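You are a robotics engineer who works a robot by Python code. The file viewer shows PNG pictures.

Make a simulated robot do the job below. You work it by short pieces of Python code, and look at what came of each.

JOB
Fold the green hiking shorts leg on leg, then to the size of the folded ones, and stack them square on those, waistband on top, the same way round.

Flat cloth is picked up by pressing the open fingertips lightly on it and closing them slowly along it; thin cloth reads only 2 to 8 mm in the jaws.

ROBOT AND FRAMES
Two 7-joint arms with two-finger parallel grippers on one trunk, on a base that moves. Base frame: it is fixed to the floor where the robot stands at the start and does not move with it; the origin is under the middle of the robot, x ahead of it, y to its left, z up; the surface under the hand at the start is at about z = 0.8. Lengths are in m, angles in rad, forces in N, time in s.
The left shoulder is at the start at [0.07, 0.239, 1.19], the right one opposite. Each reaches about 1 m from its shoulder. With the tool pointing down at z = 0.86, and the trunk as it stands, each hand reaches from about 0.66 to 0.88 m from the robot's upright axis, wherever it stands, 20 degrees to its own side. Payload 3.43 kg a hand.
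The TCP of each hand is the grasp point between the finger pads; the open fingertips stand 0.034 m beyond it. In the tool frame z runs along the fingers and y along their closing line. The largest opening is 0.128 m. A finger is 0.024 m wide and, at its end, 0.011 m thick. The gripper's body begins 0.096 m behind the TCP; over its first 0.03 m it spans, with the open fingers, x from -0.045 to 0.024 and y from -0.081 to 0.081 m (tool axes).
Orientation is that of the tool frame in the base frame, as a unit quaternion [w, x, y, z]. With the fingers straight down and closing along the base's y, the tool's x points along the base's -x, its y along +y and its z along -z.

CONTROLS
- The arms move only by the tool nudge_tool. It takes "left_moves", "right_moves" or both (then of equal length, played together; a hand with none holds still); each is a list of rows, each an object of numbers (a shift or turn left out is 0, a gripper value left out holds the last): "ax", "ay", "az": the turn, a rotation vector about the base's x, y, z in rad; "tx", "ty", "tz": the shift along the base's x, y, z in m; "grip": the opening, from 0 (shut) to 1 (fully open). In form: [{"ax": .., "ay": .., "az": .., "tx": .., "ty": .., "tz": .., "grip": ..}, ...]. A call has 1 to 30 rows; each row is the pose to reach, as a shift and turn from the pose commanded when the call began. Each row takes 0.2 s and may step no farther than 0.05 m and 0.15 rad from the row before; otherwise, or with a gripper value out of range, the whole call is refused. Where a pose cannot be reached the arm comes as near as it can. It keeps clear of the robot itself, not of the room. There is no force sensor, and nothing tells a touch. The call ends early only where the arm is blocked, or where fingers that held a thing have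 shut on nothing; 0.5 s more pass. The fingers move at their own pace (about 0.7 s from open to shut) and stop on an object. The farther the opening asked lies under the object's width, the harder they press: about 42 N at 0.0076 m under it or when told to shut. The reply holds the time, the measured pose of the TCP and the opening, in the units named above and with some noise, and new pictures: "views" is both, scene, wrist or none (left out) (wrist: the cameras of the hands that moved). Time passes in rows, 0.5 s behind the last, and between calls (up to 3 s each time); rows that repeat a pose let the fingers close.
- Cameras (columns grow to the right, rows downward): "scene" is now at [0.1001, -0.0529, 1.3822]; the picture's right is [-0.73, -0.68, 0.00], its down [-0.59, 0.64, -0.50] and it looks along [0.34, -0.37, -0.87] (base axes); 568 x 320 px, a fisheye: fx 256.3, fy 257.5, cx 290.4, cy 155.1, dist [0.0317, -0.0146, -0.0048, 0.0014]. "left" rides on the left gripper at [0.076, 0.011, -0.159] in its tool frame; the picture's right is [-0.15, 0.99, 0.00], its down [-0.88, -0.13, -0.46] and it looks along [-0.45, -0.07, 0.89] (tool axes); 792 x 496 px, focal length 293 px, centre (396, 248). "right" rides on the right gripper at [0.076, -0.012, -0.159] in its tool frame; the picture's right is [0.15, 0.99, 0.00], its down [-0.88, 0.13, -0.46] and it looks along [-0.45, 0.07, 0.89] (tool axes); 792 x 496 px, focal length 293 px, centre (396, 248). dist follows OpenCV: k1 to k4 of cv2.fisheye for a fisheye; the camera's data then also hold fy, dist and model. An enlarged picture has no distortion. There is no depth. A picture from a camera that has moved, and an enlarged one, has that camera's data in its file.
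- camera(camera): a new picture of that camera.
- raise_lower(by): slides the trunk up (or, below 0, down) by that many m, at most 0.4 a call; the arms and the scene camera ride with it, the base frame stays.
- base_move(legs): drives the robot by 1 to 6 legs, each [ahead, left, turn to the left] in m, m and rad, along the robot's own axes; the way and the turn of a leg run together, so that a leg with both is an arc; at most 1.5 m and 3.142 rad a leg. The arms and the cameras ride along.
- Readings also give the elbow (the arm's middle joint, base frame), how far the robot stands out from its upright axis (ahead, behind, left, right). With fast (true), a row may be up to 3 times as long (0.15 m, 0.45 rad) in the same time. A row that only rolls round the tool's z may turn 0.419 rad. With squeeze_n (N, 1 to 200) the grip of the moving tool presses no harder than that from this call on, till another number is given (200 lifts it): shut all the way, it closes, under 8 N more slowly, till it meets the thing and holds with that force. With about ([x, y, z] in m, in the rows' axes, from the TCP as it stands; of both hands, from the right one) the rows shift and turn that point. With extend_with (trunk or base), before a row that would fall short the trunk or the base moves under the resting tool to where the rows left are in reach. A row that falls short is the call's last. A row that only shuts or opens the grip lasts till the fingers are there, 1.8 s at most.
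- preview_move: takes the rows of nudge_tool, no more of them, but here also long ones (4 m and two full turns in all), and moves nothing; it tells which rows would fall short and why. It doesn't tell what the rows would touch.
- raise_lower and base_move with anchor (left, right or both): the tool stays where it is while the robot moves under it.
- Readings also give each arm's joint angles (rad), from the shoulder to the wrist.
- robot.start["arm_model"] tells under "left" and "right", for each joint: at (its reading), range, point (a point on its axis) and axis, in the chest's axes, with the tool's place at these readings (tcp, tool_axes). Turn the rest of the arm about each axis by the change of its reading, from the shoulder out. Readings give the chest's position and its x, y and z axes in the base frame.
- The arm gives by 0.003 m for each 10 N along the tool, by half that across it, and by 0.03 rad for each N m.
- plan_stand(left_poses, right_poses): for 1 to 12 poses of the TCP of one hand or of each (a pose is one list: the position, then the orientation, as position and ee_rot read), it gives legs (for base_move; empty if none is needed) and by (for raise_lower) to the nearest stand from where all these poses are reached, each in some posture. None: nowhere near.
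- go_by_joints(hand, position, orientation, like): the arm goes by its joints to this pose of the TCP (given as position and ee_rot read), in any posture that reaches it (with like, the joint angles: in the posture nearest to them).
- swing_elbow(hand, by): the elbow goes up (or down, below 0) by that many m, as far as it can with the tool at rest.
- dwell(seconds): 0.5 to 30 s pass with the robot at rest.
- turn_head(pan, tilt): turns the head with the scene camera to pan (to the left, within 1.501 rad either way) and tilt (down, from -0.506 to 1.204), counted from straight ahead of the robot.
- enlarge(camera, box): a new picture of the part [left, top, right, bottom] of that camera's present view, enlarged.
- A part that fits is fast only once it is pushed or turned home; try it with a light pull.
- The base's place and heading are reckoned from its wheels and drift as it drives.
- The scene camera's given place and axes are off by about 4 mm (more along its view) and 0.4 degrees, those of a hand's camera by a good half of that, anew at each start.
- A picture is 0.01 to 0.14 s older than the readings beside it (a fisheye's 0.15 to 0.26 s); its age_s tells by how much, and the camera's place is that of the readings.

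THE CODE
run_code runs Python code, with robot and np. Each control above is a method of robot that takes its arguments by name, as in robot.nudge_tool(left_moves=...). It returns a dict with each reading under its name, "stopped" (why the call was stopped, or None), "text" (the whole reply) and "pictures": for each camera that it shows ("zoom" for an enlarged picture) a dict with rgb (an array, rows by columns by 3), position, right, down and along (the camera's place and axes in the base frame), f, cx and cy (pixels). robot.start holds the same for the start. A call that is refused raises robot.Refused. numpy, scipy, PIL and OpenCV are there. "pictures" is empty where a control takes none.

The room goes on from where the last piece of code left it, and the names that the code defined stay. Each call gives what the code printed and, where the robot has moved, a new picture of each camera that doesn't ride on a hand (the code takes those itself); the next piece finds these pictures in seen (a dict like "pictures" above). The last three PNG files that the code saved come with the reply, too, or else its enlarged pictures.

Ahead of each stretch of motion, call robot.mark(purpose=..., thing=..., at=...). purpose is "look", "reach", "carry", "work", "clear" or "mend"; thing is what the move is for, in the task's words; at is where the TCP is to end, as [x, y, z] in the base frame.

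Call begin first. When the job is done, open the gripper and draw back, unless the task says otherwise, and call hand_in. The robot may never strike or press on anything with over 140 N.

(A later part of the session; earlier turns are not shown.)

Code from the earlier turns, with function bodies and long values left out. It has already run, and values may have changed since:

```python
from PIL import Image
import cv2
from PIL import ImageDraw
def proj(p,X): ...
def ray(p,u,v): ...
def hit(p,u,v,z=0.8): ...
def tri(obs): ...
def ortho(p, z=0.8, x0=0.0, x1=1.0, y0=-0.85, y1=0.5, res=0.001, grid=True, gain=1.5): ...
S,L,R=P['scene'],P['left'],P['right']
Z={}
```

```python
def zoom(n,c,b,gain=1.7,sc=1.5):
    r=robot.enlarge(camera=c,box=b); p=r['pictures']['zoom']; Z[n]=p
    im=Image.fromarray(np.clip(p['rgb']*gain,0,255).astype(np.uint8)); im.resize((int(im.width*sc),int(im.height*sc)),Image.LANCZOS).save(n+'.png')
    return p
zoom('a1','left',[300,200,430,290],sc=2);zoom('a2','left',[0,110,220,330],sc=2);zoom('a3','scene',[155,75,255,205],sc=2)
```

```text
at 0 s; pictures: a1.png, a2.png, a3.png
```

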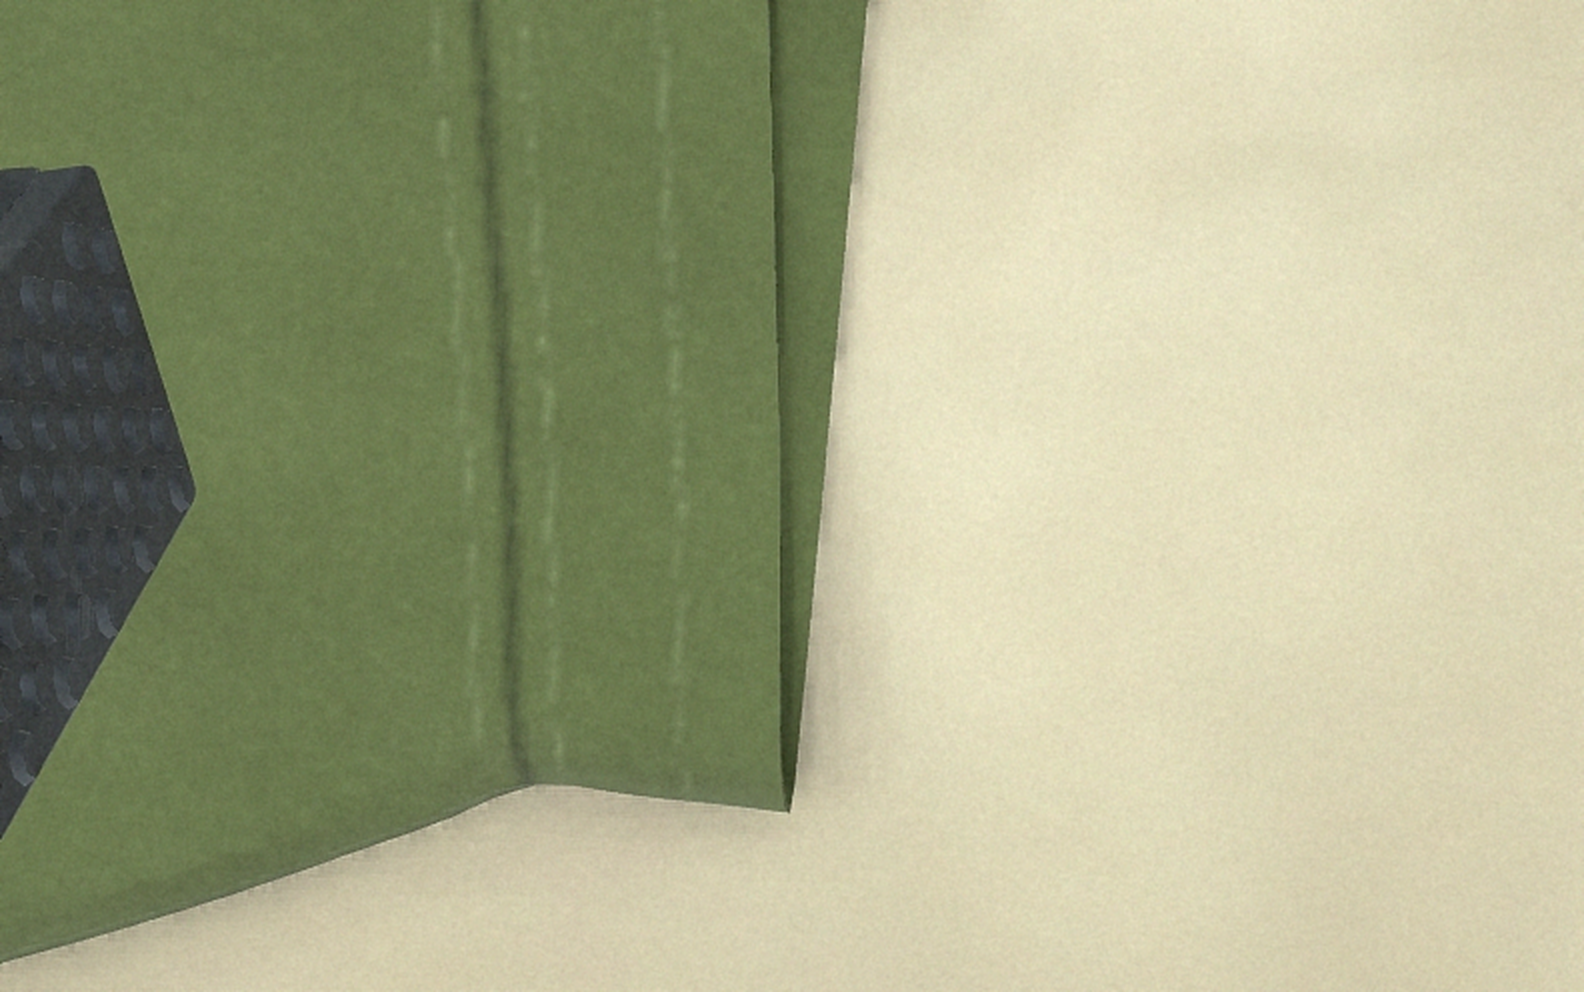

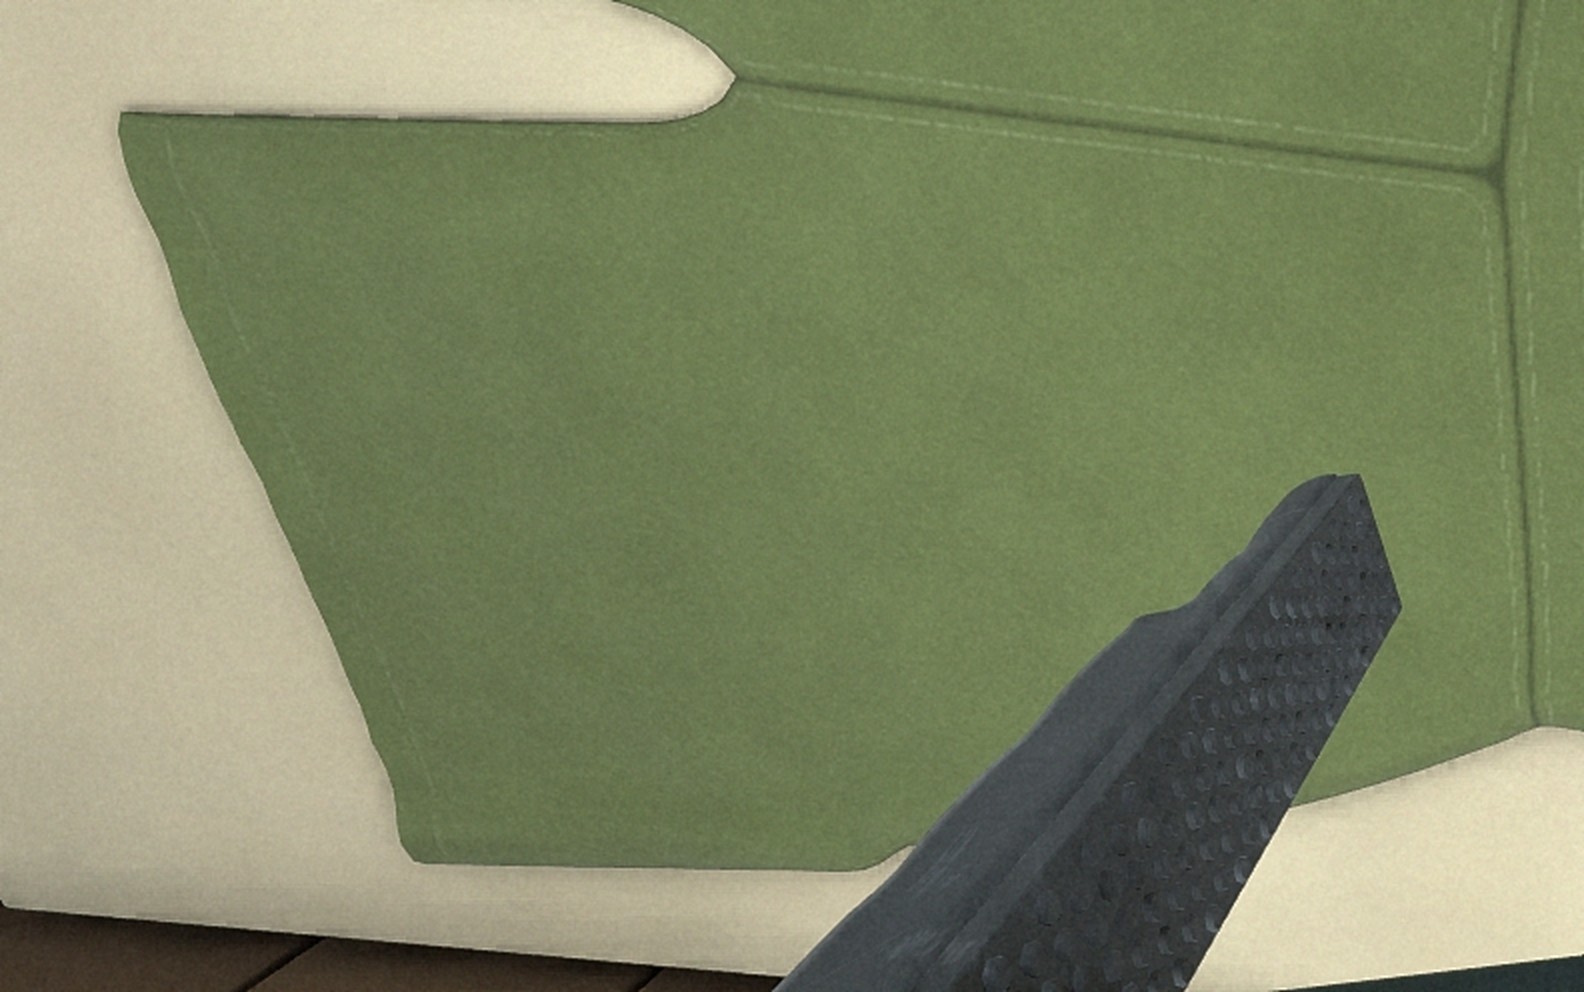

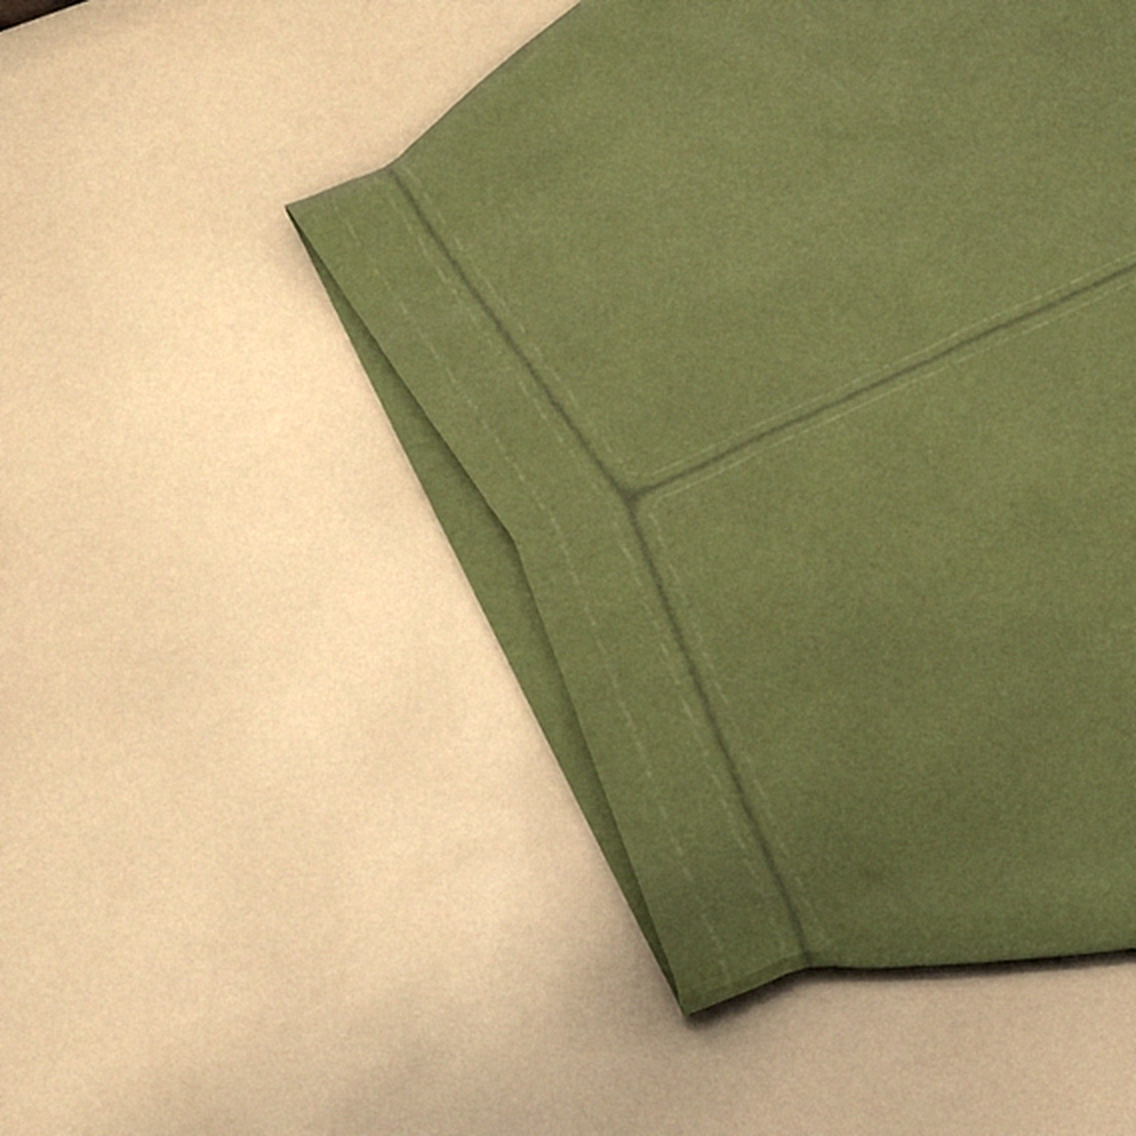

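```python
from scipy.spatial.transform import Rotation as Rot
from scipy.optimize import least_squares
# table frame
def edge_pts(p,z,A,B,n=25,w=0.02):
    A=np.array(A);B=np.array(B);d=(B-A)/np.linalg.norm(B-A);nrm=np.array([-d[1],d[0]])
    out=[]
    g=p['rgb'].astype(np.float32).sum(-1)
    s=np.linspace(-w,w,161)
    for t in np.linspace(0,1,n):
        c=A+t*(B-A); pts=c+s[:,None]*nrm
        uv=proj(p,np.c_[pts,np.full(len(s),z)]).astype(np.float32)
        val=cv2.remap(g,uv[None,:,0],uv[None,:,1],cv2.INTER_LINEAR)[0]
        gr=np.abs(np.gradient(cv2.GaussianBlur(val[None],(0,0),3)[0]))
        out.append(pts[np.argmax(gr[8:-8])+8])
    return np.array(out)
th=np.radians(-14.9)
def tuv(X,th=th):
    X=np.asarray(X); return np.stack([X[...,0]*np.cos(th)+X[...,1]*np.sin(th),-X[...,0]*np.sin(th)+X[...,1]*np.cos(th)],-1)
for nm,p,A,B in [('far S',S,(0.93,-0.2),(0.79,-0.72)),('far L',L,(0.825,-0.61),(0.77,-0.82)),
                 ('right S',S,(0.47,-0.80),(0.27,-0.745)),('right R',R,(0.53,-0.815),(0.2,-0.725)),
                 ('near R',R,(0.27,0.07),(0.15,-0.36)),('near S',S,(0.34,0.3),(0.29,0.11)),
                 ('left S',S,(0.97,0.44),(0.78,0.495)),('left L',L,(0.95,0.448),(0.79,0.49)),('left R',R,(0.86,0.465),(0.73,0.5))]:
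    e=tuv(edge_pts(p,0.8,A,B)); k=0 if nm[:3] in('far','nea') else 1
    f=np.polyfit(e[:,1-k],e[:,k],1); print(nm,np.round(np.median(e[:,k]),4),'slope',np.round(f[0],4),'cam',tuv(p['position']).round(3))
AM=robot.start['arm_model']
def fk(h,q):
    m=AM[h]; Rm=np.eye(3); t=np.zeros(3); pts=[];axs=[]
    for i in range(7):
        p=np.array(m['point'][i]); a=np.array(m['axis'][i]); a=a/np.linalg.norm(a)
        pts.append(Rm@p+t); axs.append(Rm@a)
        Ri=Rot.from_rotvec(a*(q[i]-m['at'][i])).as_matrix()
        t=Rm@(p-Ri@p)+t; Rm=Rm@Ri
    return Rm@np.array(m['tcp'])+t, Rm@np.array(m['tool_axes']).T, np.array(pts), np.array(axs)
print(fk('right',np.zeros(7))[2].round(3), fk('right',np.zeros(7))[0])
print(fk('left',np.zeros(7))[2].round(3))
r=robot.preview_move(right_moves=[{'tx':0.42,'ty':-0.19,'tz':-0.2}]); print({k:v for k,v in r.items()})
```

```text
far S 0.9613 slope 0.0068 cam [ 0.11  -0.025]
far L 0.9544 slope 0.0018 cam [0.515 0.034]
right S -0.6455 slope -0.0149 cam [ 0.11  -0.025]
right R -0.6512 slope -0.011 cam [ 0.346 -0.403]
near R 0.2417 slope 0.01 cam [ 0.346 -0.403]
near S 0.2474 slope 0.0319 cam [ 0.11  -0.025]
left S 0.6784 slope -0.0154 cam [ 0.11  -0.025]
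left L 0.6764 slope -0.0113 cam [0.515 0.034]
left R 0.6693 slope -0.0087 cam [ 0.346 -0.403]
[[ 0.066 -0.16   0.001]
 [ 0.066 -0.237  0.001]
 [ 0.067 -0.237 -0.127]
 [ 0.1   -0.238 -0.427]
 [ 0.068 -0.238 -0.535]
 [ 0.069 -0.238 -0.764]
 [ 0.069 -0.239 -0.819]] [ 0.06953433 -0.23901002 -0.99987586]
[[ 0.066  0.166  0.   ]
 [ 0.066  0.242  0.   ]
 [ 0.067  0.242 -0.128]
 [ 0.1    0.241 -0.428]
 [ 0.068  0.241 -0.536]
 [ 0.069  0.24  -0.765]
 [ 0.069  0.24  -0.82 ]]
{'stopped': None, 'text': 'right hand would fall short: row 1 (row 1: joint 7 at its end (1 is at the shoulder); short by 0.134 m and 0.0 rad; no clear posture reaches the last pose from here; it does with the base 0.1 m ahead and 0.0 to the left; it does with the tool turned by [0.0, -0.524, 0.0] rad about the base axes; with extend_with the robot looks for a place from which the rows are in reach)', 'right hand would fall short': 'row 1 (row 1: joint 7 at its end (1 is at the shoulder); short by 0.134 m and 0.0 rad; no clear posture reaches the last pose from here; it does with the base 0.1 m ahead and 0.0 to the left; it does with the tool turned by [0.0, -0.524, 0.0] rad about the base axes; with extend_with the robot looks for a place from which the rows are in reach)', 'pictures': {}}
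at 0 s; pictures: scene
```

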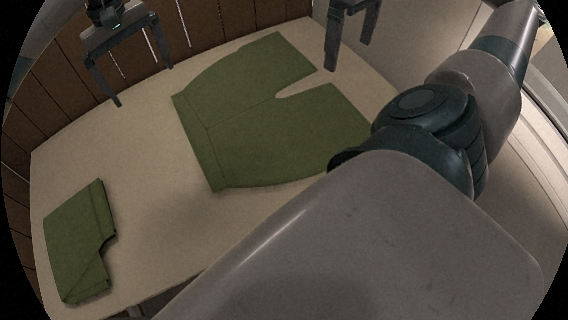

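```python
th=np.radians(-15.3)
U=np.array([np.cos(th),np.sin(th),0]);V=np.array([-np.sin(th),np.cos(th),0]);ZZ=np.array([0,0,1.])
def T(X): X=np.asarray(X,float); return np.stack([X@U,X@V,X[...,2]],-1)
def B(u,v,z): return u*U+v*V+z*ZZ
def orthoT(p,z=0.8,u0=0.2,u1=1.0,v0=-0.7,v1=0.7,res=0.001,gain=1.6,step=0.1):
    us=np.arange(u1,u0,-res); vs=np.arange(v1,v0,-res)
    A,Bv=np.meshgrid(us,vs,indexing='ij')
    X=A[...,None]*U+Bv[...,None]*V+z*ZZ
    uv=np.nan_to_num(proj(p,X),nan=-10).astype(np.float32)
    o=cv2.remap(p['rgb'],uv[...,0],uv[...,1],cv2.INTER_CUBIC)
    im=Image.fromarray(np.clip(o.astype(float)*gain,0,255).astype(np.uint8))
    d=ImageDraw.Draw(im,'RGBA')
    for x in np.arange(np.ceil(u0/step)*step,u1,step):
        r=(u1-x)/res; d.line([(0,r),(im.width,r)],fill=(255,255,0,60)); d.text((2,r),f'u{x:.2f}',fill=(255,0,0,255))
    for y in np.arange(np.ceil(v0/step)*step,v1,step):
        c=(v1-y)/res; d.line([(c,0),(c,im.height)],fill=(255,255,0,60)); d.text((c+2,2),f'v{y:.2f}',fill=(255,0,0,255))
    return im
print('waist far',T(tri([(Z['a1'],790/2,812/2),(Z['a3'],286/2,206/2)])[0]))
print('band seam far',T(tri([(Z['a1'],530/2,785/2),(Z['a3'],392/2,165/2)])[0]))
print('waist near',T(tri([(Z['zw3'],924/2,932/2),(Z['a3'],690/2,1015/2)])[0]))
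print('seam T',T(tri([(Z['a2'],1497/2,176/2),(Z['a3'],633/2,495/2)])[0]))
print('crotch',T(tri([(Z['a2'],736/2,77/2),(Z['zw'],195/2,936/2)])[0]),T(tri([(Z['a2'],736/2,77/2),(R,408,270)])[0]))
print('hem far in',T(tri([(Z['a2'],120/2,113/2),(Z['zw'],476/2,752/2)])[0]))
print('hem far out',T(tri([(Z['a2'],414/2,860/2),(Z['zw'],204/2,459/2)])[0]),T(hit(Z['a2'],414/2,860/2,0.807)),T(hit(Z['zw'],204/2,459/2,0.807)))
print('hem near out',T(hit(R,378,9,0.807)))
print('ref waist far',T(tri([(Z['zl'],312,443),(Z['zs3'],826/2,205/2)])[0]))
print('ref waist near',T(tri([(Z['zl2'],896/2,210/2),(Z['zs3'],970/2,682/2),(Z['zr'],581,120)])[0]))
print('ref fold far',T(tri([(Z['zl'],722,458),(Z['zs2'],416/2,64/2),(Z['zr'],668,454)])[0]))
print('ref fold near',T(hit(Z['zs2'],421/2,392/2,0.825)),'hem near',T(hit(Z['zs2'],727/2,255/2,0.81)),T(hit(Z['zs2'],737/2,218/2,0.82)))
orthoT(Z['zs'],z=0.83,u0=0.2,u1=0.7,v0=0.2,v1=0.7,res=0.0005,step=0.05).save('ref_o.png')
orthoT(R,z=0.807).save('R_o.png');orthoT(L,z=0.807).save('L_o.png')
```

```text
waist far [0.7833399  0.01685839 0.81453474]
band seam far [ 0.78595816 -0.02408231  0.81127898]
waist near [0.3965182  0.01534058 0.81478072]
seam T [ 0.58833906 -0.04366362  0.81097971]
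crotch [ 0.58794399 -0.26952753  0.80795825] [ 0.5877372  -0.27367194  0.80199416]
hem far in [ 0.62044331 -0.45391553  0.80921561]
hem far out [ 0.89725952 -0.45607947  0.81508011] [ 0.90630111 -0.46765658  0.807     ] [ 0.90621839 -0.4606844   0.807     ]
hem near out [ 0.27285111 -0.4570595   0.807     ]
ref waist far [0.60547639 0.30941854 0.83346378]
ref waist near [0.42272782 0.30004503 0.82458102]
ref fold far [0.58465965 0.56940333 0.83236912]
ref fold near [0.32762284 0.55708573 0.825     ] hem near [0.30675242 0.3783748  0.81      ] [0.32542656 0.36167907 0.82      ]
at 0 s; pictures: ref_o.png, R_o.png, L_o.png
```

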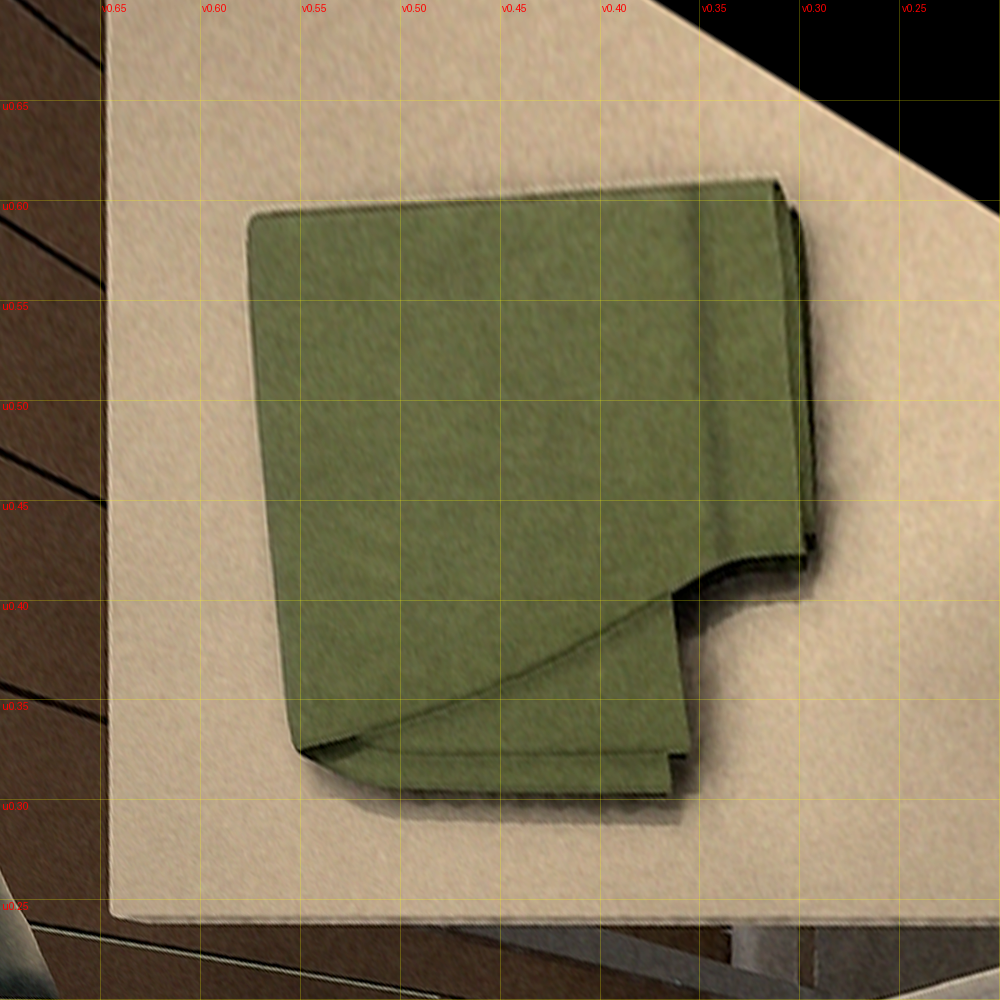

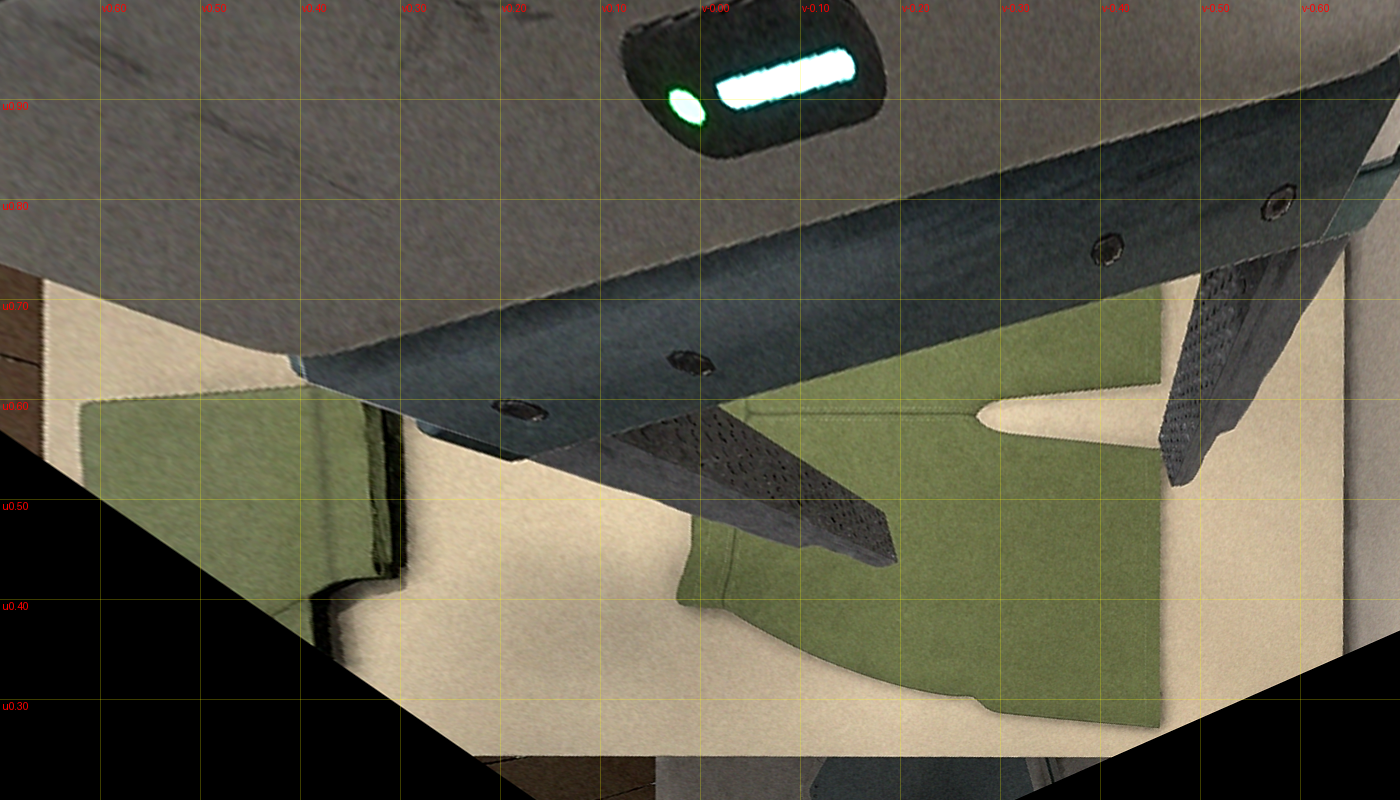

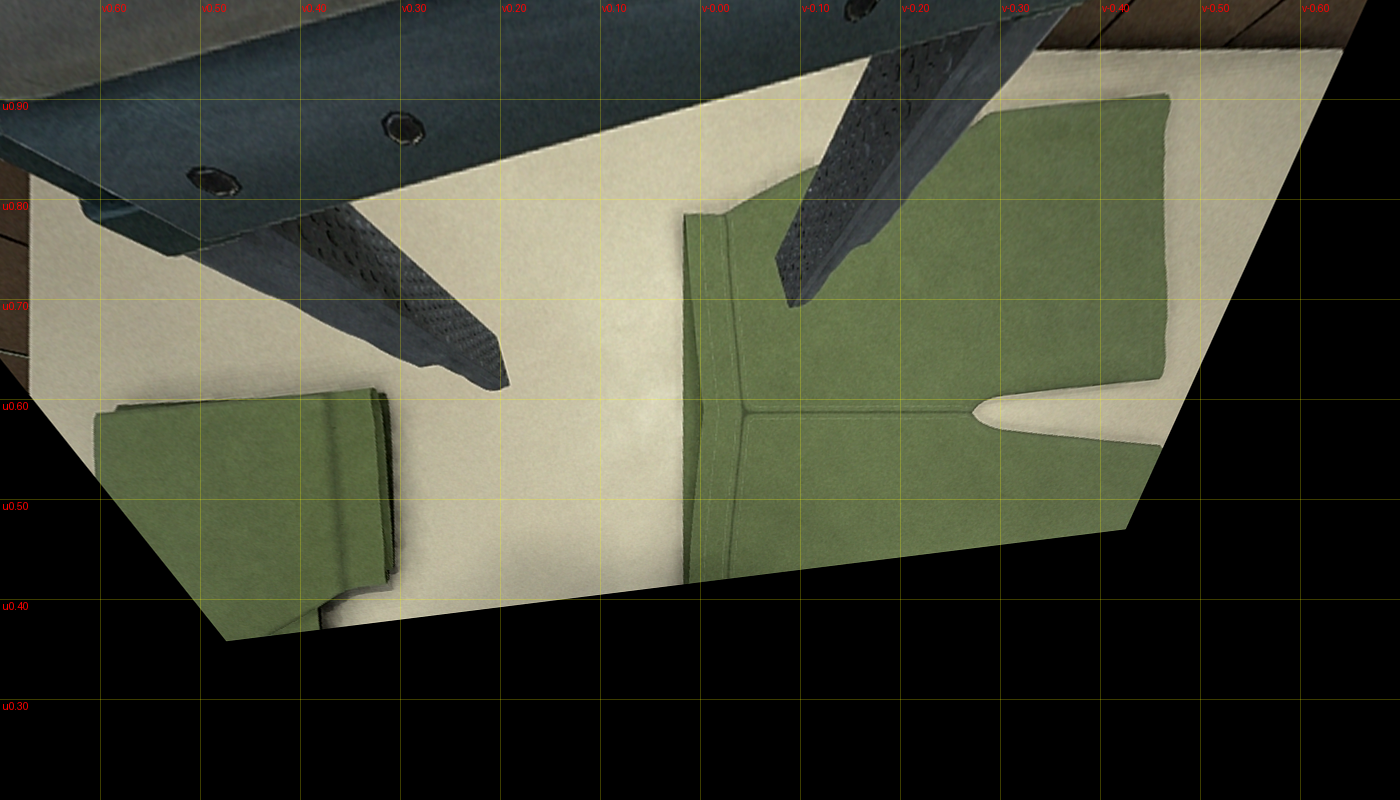

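```python
R0=np.diag([-1.,1,-1]); RT=Rot.from_rotvec([0,0,th]).as_matrix()
def ori(psi,tilt=0,head=0):
    # table-frame yaw psi (deg); fingers lean by tilt (deg) toward table heading head (deg)
    h=np.radians(head); ax=np.array([np.sin(h),-np.cos(h),0])
    return RT@Rot.from_rotvec(ax*np.radians(tilt)).as_matrix()@Rot.from_rotvec([0,0,np.radians(psi)]).as_matrix()@R0
print(T(ori(0,30,0)[:,2]),T(ori(0,30,90)[:,2]))
def chest(st):
    bx,by,hd,lift=st
    return np.array([bx,by,1.1895+lift])+Rot.from_rotvec([0,0,hd]).apply([0.0036,-0.0027,0]), Rot.from_rotvec([0,0,hd]).as_matrix()@np.array(robot.start['chest axes']).T
def ik(h,q,pos,Rm,st,it=60,mid=0.0):
    c,Rc=chest(st); pt=Rc.T@(pos-c); Rt=Rc.T@Rm; rg=np.array(AM[h]['range']); q=np.array(q,float)
    for k in range(it):
        p,Rr,pts,axs=fk(h,q)
        e=np.r_[pt-p,0.3*Rot.from_matrix(Rt@Rr.T).as_rotvec()]
        if np.linalg.norm(e)<2e-4: break
        J=np.r_[np.cross(axs,p-pts).T,0.3*axs.T]
        for rep in range(3):
            dq=J.T@np.linalg.solve(J@J.T+1e-4*np.eye(6),e)
            bad=((q+dq<rg[:,0])&(q<rg[:,0]+1e-3))|((q+dq>rg[:,1])&(q>rg[:,1]-1e-3))
            if not bad.any(): break
            J[:,bad]=0
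        dq*=min(1,0.2/np.abs(dq).max())
        q=np.clip(q+dq,rg[:,0],rg[:,1])
    return q,np.linalg.norm(e),c+pts@Rc.T
def sim(h,q,poses,st,show=1):
    rg=np.array(AM[h]['range']); out=[]
    for i,(p,Rm) in enumerate(poses):
        q,e,pts=ik(h,q,p,Rm,st); out.append((q,e,pts))
        if show and (i%show==0 or i==len(poses)-1): print(i,'tcp',T(p).round(3),'err %.3f'%e,'q',q.round(2),'elb',T(pts[3]).round(2),'wr',T(pts[5]).round(2))
    return out
def tip2tcp(tip,Rm): return tip-0.034*Rm[:,2]
def tiltvec(tu,tv): return np.hypot(tu,tv),np.degrees(np.arctan2(tv,tu))
def pose(u,v,z,psi,tu=0,tv=0):
    Rm=ori(psi,*tiltvec(tu,tv)); return tip2tcp(B(u,v,z),Rm),Rm
def lin(a,b,n):
    a=np.array(a,float);b=np.array(b,float); return [a+(b-a)*t for t in np.linspace(0,1,n+1)[1:]]
uc=0.588
def arc(a,b,H,n):
    a=np.array(a,float);b=np.array(b,float); out=[]
    for t in np.linspace(0,1,n+1)[1:]:
        s=(1-np.cos(np.pi*t))/2; x=a+(b-a)*t; x[:2]=a[:2]+(b[:2]-a[:2])*s; x[2]+=H*np.sin(np.pi*t); out.append(x)
    return out
qL=robot.start['left_joint angles'];qR=robot.start['right_joint angles']
sR=[*T(np.array(robot.start['right_position'])-[0,0,0.034]),15.3,0,0]; sL=[*T(np.array(robot.start['left_position'])-[0,0,0.034]),15.3,0,0]
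gR=[0.885,-0.445,0.805,-150,17,10]; eR=[0.295,-0.445,0.825,-30,30,10]
gL=[0.765,-0.008,0.805,-90,0,-8]; eL=[0.41,-0.008,0.825,-90,35,0]
for st in [(0.05,-0.02,np.radians(-8),0.0)]:
    print(st)
    sim('right',qR,[pose(*x) for x in lin(sR,gR,16)+arc(gR,eR,0.27,16)],st,2)
    sim('left',qL,[pose(*x) for x in lin(sL,gL,16)+arc(gL,eL,0.16,16)],st,2)
```

```text
[ 5.00000000e-01  2.27530735e-17 -8.66025404e-01] [ 2.37368027e-17  5.00000000e-01 -8.66025404e-01]
(0.05, -0.02, np.float64(-0.13962634015954636), 0.0)
0 tcp [ 0.448 -0.374  1.066] err 0.000 q [ 0.79  1.37 -0.27  2.42 -1.26  2.01 -2.08] elb [ 0.3  -0.64  1.15] wr [ 0.44 -0.38  1.3 ]
2 tcp [ 0.505 -0.384  1.036] err 0.000 q [ 0.73  1.33 -0.32  2.3  -1.46  1.94 -1.87] elb [ 0.3  -0.63  1.13] wr [ 0.49 -0.39  1.27]
4 tcp [ 0.562 -0.395  1.005] err 0.000 q [ 0.7   1.27 -0.37  2.16 -1.61  1.89 -1.65] elb [ 0.32 -0.62  1.1 ] wr [ 0.54 -0.41  1.24]
6 tcp [ 0.619 -0.405  0.975] err 0.000 q [ 0.7   1.18 -0.4   2.   -1.75  1.84 -1.42] elb [ 0.34 -0.61  1.08] wr [ 0.59 -0.42  1.21]
8 tcp [ 0.676 -0.415  0.944] err 0.000 q [ 0.71  1.09 -0.42  1.83 -1.87  1.79 -1.2 ] elb [ 0.36 -0.58  1.05] wr [ 0.64 -0.44  1.18]
10 tcp [ 0.733 -0.425  0.914] err 0.000 q [ 0.74  0.99 -0.42  1.63 -1.98  1.73 -0.99] elb [ 0.38 -0.56  1.03] wr [ 0.68 -0.45  1.14]
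12 tcp [ 0.79  -0.436  0.883] err 0.000 q [ 0.79  0.88 -0.41  1.4  -2.08  1.65 -0.79] elb [ 0.42 -0.52  1.01] wr [ 0.73 -0.47  1.11]
14 tcp [ 0.847 -0.446  0.852] err 0.000 q [ 0.87  0.76 -0.4   1.11 -2.18  1.55 -0.61] elb [ 0.45 -0.48  1.01] wr [ 0.78 -0.48  1.08]
16 tcp [ 0.869 -0.451  0.891] err 0.000 q [ 0.96  0.74 -0.39  1.04 -2.19  1.57 -0.6 ] elb [ 0.47 -0.48  1.03] wr [ 0.8  -0.49  1.11]
18 tcp [ 0.824 -0.451  0.99 ] err 0.000 q [ 0.97  0.86 -0.37  1.32 -2.09  1.74 -0.7 ] elb [ 0.45 -0.52  1.05] wr [ 0.75 -0.49  1.21]
20 tcp [ 0.742 -0.451  1.067] err 0.000 q [ 0.92  1.02 -0.28  1.64 -1.92  1.87 -0.77] elb [ 0.4  -0.57  1.07] wr [ 0.66 -0.49  1.28]
22 tcp [ 0.635 -0.451  1.109] err 0.000 q [ 0.72  1.23 -0.06  1.96 -1.68  1.87 -0.84] elb [ 0.32 -0.62  1.1 ] wr [ 0.54 -0.49  1.32]
24 tcp [ 0.519 -0.451  1.112] err 0.000 q [ 0.21  1.21  0.61  2.26 -1.53  2.01 -0.98] elb [ 0.26 -0.63  1.06] wr [ 0.42 -0.49  1.32]
26 tcp [ 0.411 -0.451  1.073] err 0.000 q [-0.33  1.06  1.24  2.51 -1.39  2.01 -1.25] elb [ 0.15 -0.63  1.01] wr [ 0.31 -0.49  1.28]
28 tcp [ 0.329 -0.451  1.001] err 0.037 q [-0.56  0.72  1.47  2.51 -1.4   2.01 -1.88] elb [ 0.04 -0.56  0.93] wr [ 0.23 -0.53  1.21]
30 tcp [ 0.284 -0.451  0.906] err 0.033 q [-0.56  0.31  1.44  2.51 -1.65  1.99 -2.6 ] elb [-0.03 -0.42  0.85] wr [ 0.17 -0.53  1.1 ]
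31 tcp [ 0.278 -0.451  0.854] err 0.018 q [-0.55  0.14  1.37  2.51 -1.82  1.93 -2.91] elb [-0.05 -0.35  0.83] wr [ 0.16 -0.51  1.05]
0 tcp [0.602 0.043 1.061] err 0.000 q [ 1.67  0.24 -1.41  1.71  1.69 -1.73  1.51] elb [0.5  0.36 1.24] wr [0.6  0.05 1.3 ]
2 tcp [0.624 0.037 1.032] err 0.000 q [ 1.62  0.22 -1.42  1.65  1.63 -1.7   1.23] elb [0.51 0.36 1.21] wr [0.62 0.04 1.27]
4 tcp [0.646 0.031 1.002] err 0.000 q [ 1.57  0.2  -1.44  1.57  1.59 -1.66  0.94] elb [0.51 0.35 1.19] wr [0.65 0.04 1.24]
6 tcp [0.667 0.025 0.972] err 0.000 q [ 1.53  0.18 -1.46  1.49  1.55 -1.61  0.65] elb [0.51 0.34 1.18] wr [0.67 0.04 1.21]
8 tcp [0.689 0.018 0.943] err 0.000 q [ 1.49  0.15 -1.48  1.4   1.51 -1.57  0.35] elb [0.51 0.32 1.16] wr [0.69 0.04 1.18]
10 tcp [0.711 0.012 0.913] err 0.000 q [ 1.46  0.11 -1.5   1.29  1.49 -1.51  0.05] elb [0.51 0.31 1.14] wr [0.71 0.03 1.15]
12 tcp [0.732 0.006 0.883] err 0.000 q [ 1.42  0.07 -1.51  1.17  1.48 -1.46 -0.26] elb [0.51 0.29 1.13] wr [0.73 0.03 1.12]
14 tcp [ 0.754 -0.     0.854] err 0.000 q [ 1.39  0.01 -1.52  1.02  1.47 -1.41 -0.59] elb [0.51 0.27 1.11] wr [0.75 0.03 1.09]
16 tcp [ 0.76  -0.004  0.871] err 0.000 q [ 1.41  0.02 -1.52  1.04  1.46 -1.4  -0.68] elb [0.52 0.27 1.12] wr [0.75 0.03 1.1 ]
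18 tcp [ 0.731 -0.004  0.931] err 0.000 q [ 1.49  0.1  -1.51  1.31  1.44 -1.44 -0.49] elb [0.52 0.3  1.16] wr [0.7  0.02 1.16]
20 tcp [ 0.68  -0.005  0.978] err 0.000 q [ 1.56  0.16 -1.51  1.59  1.4  -1.49 -0.27] elb [0.51 0.33 1.19] wr [0.63 0.02 1.21]
22 tcp [ 0.613 -0.005  1.003] err 0.000 q [ 1.61  0.2  -1.5   1.87  1.36 -1.54 -0.03] elb [0.51 0.35 1.21] wr [0.55 0.01 1.23]
24 tcp [ 0.541 -0.006  1.005] err 0.000 q [ 1.63  0.19 -1.52  2.12  1.3  -1.61  0.23] elb [0.51 0.34 1.22] wr [0.46 0.01 1.23]
26 tcp [ 0.475 -0.007  0.983] err 0.000 q [ 1.62  0.12 -1.58  2.33  1.21 -1.7   0.5 ] elb [0.52 0.31 1.21] wr [0.38 0.   1.2 ]
28 tcp [ 0.424 -0.007  0.94 ] err 0.000 q [ 1.56 -0.   -1.72  2.46  1.07 -1.81  0.74] elb [0.52 0.26 1.18] wr [ 0.31 -0.    1.15]
30 tcp [ 0.395 -0.008  0.884] err 0.000 q [ 1.46 -0.11 -1.92  2.48  0.88 -1.91  0.89] elb [0.52 0.22 1.13] wr [ 0.27 -0.01  1.08]
31 tcp [ 0.39  -0.008  0.853] err 0.000 q [ 1.4  -0.14 -2.03  2.46  0.77 -1.94  0.93] elb [0.51 0.2  1.11] wr [ 0.26 -0.01  1.05]
at 0 s; pictures: none, as the robot has not moved
```

```python
def az(p,u,v):
    d=T(ray(p,u,v)); return T(p['position'])[:2], d[:2]/np.linalg.norm(d[:2])
def inter(a,b):
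    t=np.linalg.solve(np.c_[a[1],-b[1]],b[0]-a[0]); return a[0]+t[0]*a[1]
zw=Z['zw'];a2=Z['a2']
print('plank1',inter(az(zw,62/2,455/2),az(a2,660/2,968/2)),'plank2',inter(az(zw,260/2,385/2),az(a2,322/2,940/2)))
for px in [(443,355),(452,245),(470,5)]:
    o,d=az(zw,px[0]/2,px[1]/2); print('corner',[ (uw,round(o[1]+(uw-o[0])*d[1]/d[0],3)) for uw in (0.96,0.97,0.98,1.0)])
z2=Z['zw2']
for nm,px in [('frame edge top',(1085,5)),('frame edge mid',(790,400)),('frame low',(520,760)),('glass edge',(1130,295)),('glass edge2',(980,447)),('sill',(735,815)),('sill2',(1130,1050)),('sill front',(655,960)),('sill front',(920,1130))]:
    d=T(ray(z2,px[0]/2,px[1]/2)); o=T(z2['position']); print(nm,(o+d*(-0.68-o[1])/d[1]).round(3))
zoom('b1','right',[0,0,330,330],sc=1.5)
zoom('b2','scene',[480,0,568,110],sc=2,gain=1.0)
```

```text
plank1 [ 0.966068   -0.39753533] plank2 [ 0.9668419  -0.53580259]
corner [(0.96, np.float64(-0.67)), (0.97, np.float64(-0.678)), (0.98, np.float64(-0.685)), (1.0, np.float64(-0.701))]
corner [(0.96, np.float64(-0.67)), (0.97, np.float64(-0.678)), (0.98, np.float64(-0.685)), (1.0, np.float64(-0.701))]
corner [(0.96, np.float64(-0.669)), (0.97, np.float64(-0.677)), (0.98, np.float64(-0.684)), (1.0, np.float64(-0.7))]
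frame edge top [ 0.312 -0.68   1.428]
frame edge mid [ 0.312 -0.68   1.311]
frame low [ 0.311 -0.68   1.047]
glass edge [ 0.207 -0.68   1.357]
glass edge2 [ 0.204 -0.68   1.306]
sill [ 0.125 -0.68   1.096]
sill2 [-0.145 -0.68   1.083]
sill front [ 0.055 -0.68   0.947]
sill front [-0.173 -0.68   0.958]
at 0 s; pictures: b1.png, b2.png
```

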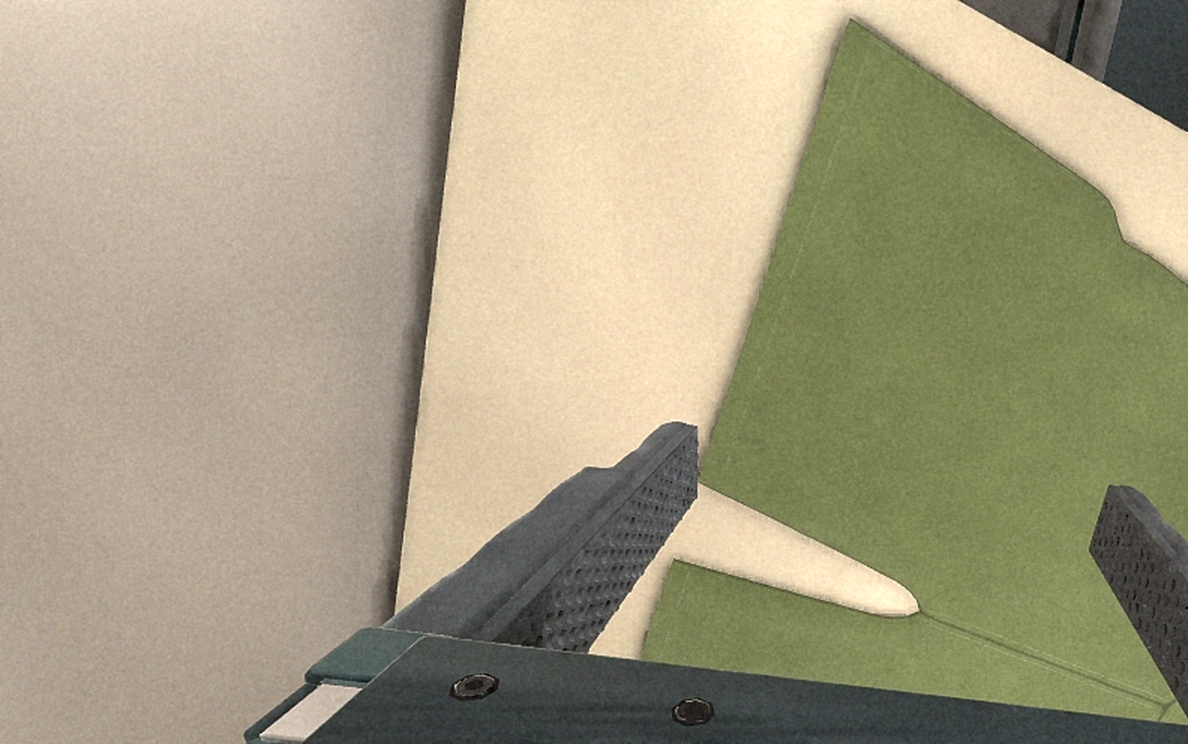

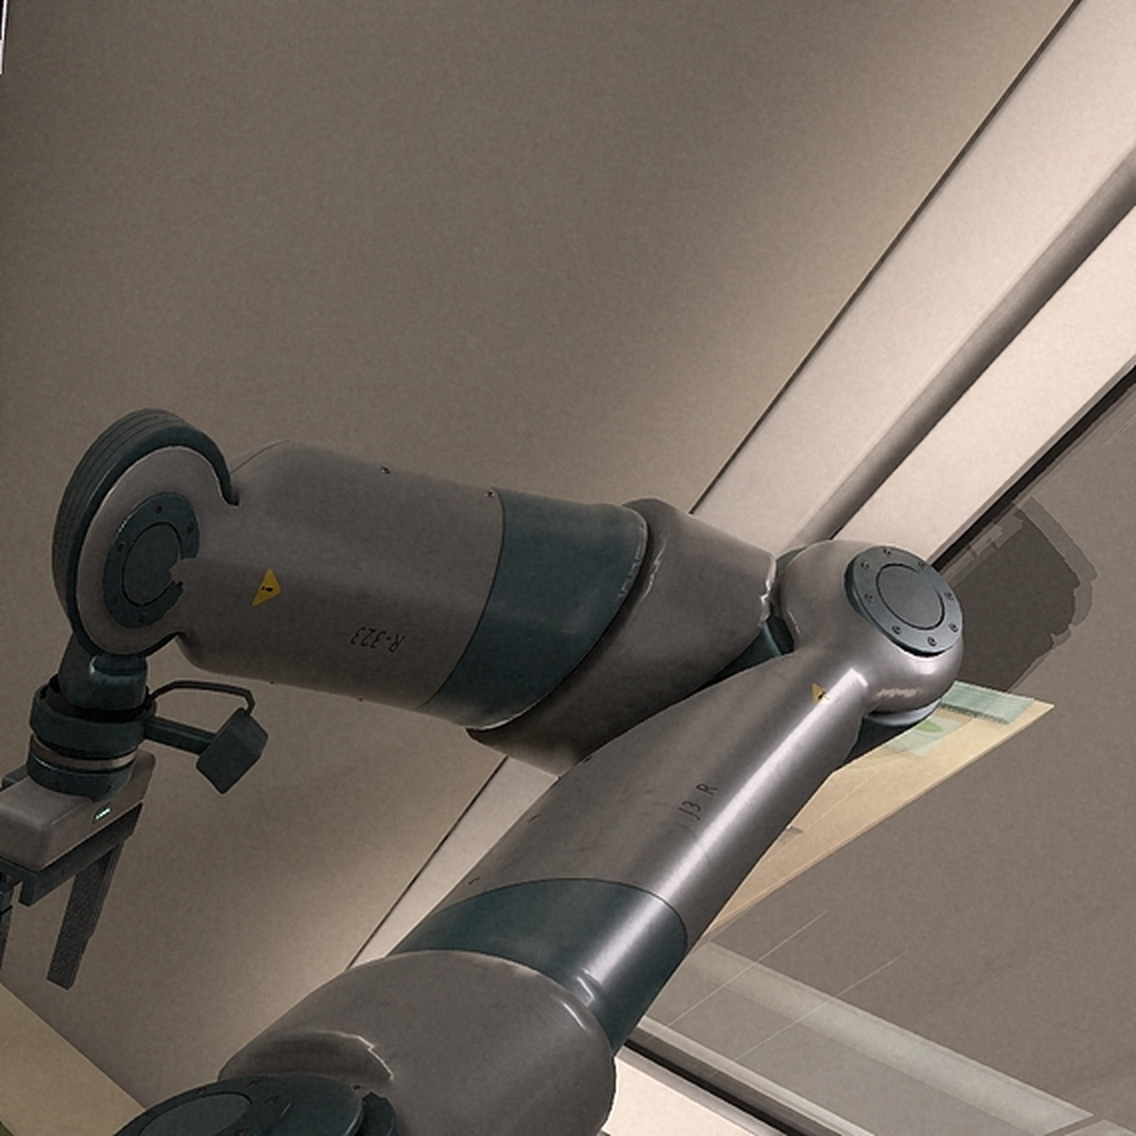

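```python
robot.mark(purpose='look',thing='floor beside the table and the folded shorts',at=robot.start['left_position'])
r=robot.turn_head(pan=0.9,tilt=1.0)
S1=r['pictures']['scene']; print({k:v for k,v in S1.items() if k!='rgb'})
Image.fromarray(np.clip(S1['rgb']*1.5,0,255).astype(np.uint8)).resize((1704,960),Image.LANCZOS).save('s1.png')
```

```text
{'position': array([0.0981, 0.0519, 1.3854]), 'right': array([ 0.7822, -0.623 , -0.0038]), 'down': array([-0.5257, -0.6566, -0.5408]), 'along': array([ 0.3344,  0.425 , -0.8411]), 'f': 256.3, 'cx': 290.4, 'cy': 155.1, 'fy': 257.5, 'dist': array([ 0.0317, -0.0146, -0.0048,  0.0014]), 'model': 'fisheye', 'age_s': 0.18}
at 2 s; pictures: scene, s1.png
```

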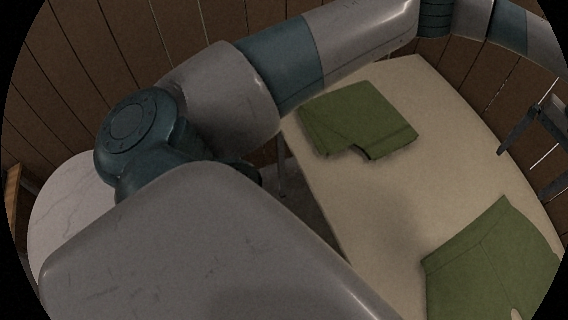

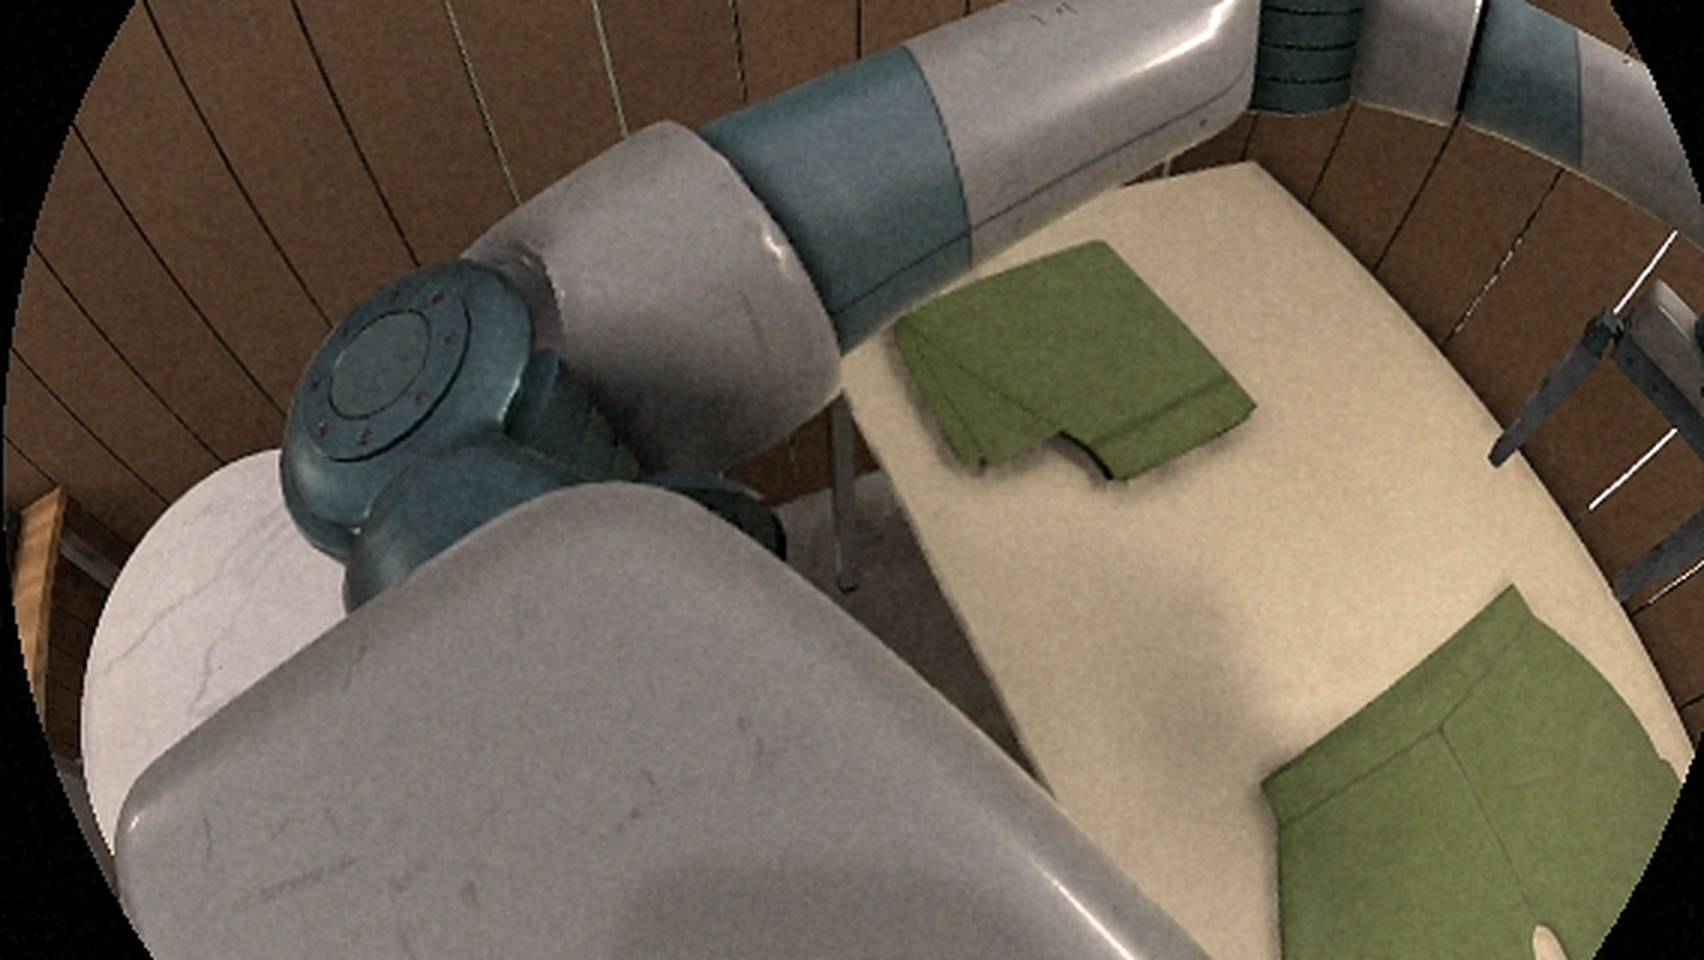

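```python
print('leg foot',T(hit(S1,847/3,588/3,0.0)))
print('wall/floor',T(hit(S1,790/3,505/3,0.0)),T(hit(S1,875/3,470/3,0.0)))
pts=[(278,450),(220,470),(150,530),(100,620),(82,720),(90,820),(112,880)]
for z in (0.45,0.6,0.75):
    q=np.array([T(hit(S1,a/3,b/3,z))[:2] for a,b in pts])
    f=least_squares(lambda c:np.hypot(*(q-c[:2]).T)-c[2],[-0.3,0.5,0.3]); print(z,f.x.round(3),np.abs(f.fun).max().round(3))
zw3=Z['zw3']
q=np.array([T(hit(zw3,a/2,b/2,0.02))[:2] for a,b in [(1322,2),(1360,34),(1410,44),(1480,33),(1556,2)]]); print(q.round(2))
print('floor edge',T(hit(zw3,1250/2,615/2,0)),T(hit(zw3,1580/2,270/2,0)))
for z in (0.15,0.25,0.35): print('base plate',z,[hit(zw3,a/2,b/2,z).round(2) for a,b in [(1205,5),(1030,350),(915,415),(430,135),(990,65)]])
zoom('c1','scene',[0,130,130,320],sc=1.5)
zoom('c2','scene',[285,70,430,175],sc=2)
```

```text
leg foot [0.27181864 0.65409154 0.        ]
wall/floor [0.23361717 0.87370386 0.        ] [0.4302476  0.88238514 0.        ]
0.45 [-0.771  0.666  0.442] 0.011
0.6 [-0.634  0.572  0.371] 0.009
0.75 [-0.497  0.477  0.3  ] 0.007
[[-0.34  0.46]
 [-0.34  0.51]
 [-0.35  0.56]
 [-0.38  0.61]
 [-0.42  0.65]]
floor edge [0.04990503 0.85939799 0.        ] [-0.3076421   0.87679014  0.        ]
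base plate 0.15 [array([-0.14,  0.34,  0.15]), array([0.09, 0.33, 0.15]), array([0.16, 0.26, 0.15]), array([ 0.02, -0.22,  0.15]), array([-0.09,  0.2 ,  0.15])]
base plate 0.25 [array([-0.11,  0.27,  0.25]), array([0.11, 0.26, 0.25]), array([0.16, 0.19, 0.25]), array([ 0.04, -0.24,  0.25]), array([-0.06,  0.14,  0.25])]
base plate 0.35 [array([-0.08,  0.19,  0.35]), array([0.12, 0.18, 0.35]), array([0.17, 0.12, 0.35]), array([ 0.06, -0.27,  0.35]), array([-0.03,  0.07,  0.35])]
at 2 s; pictures: c1.png, c2.png
```

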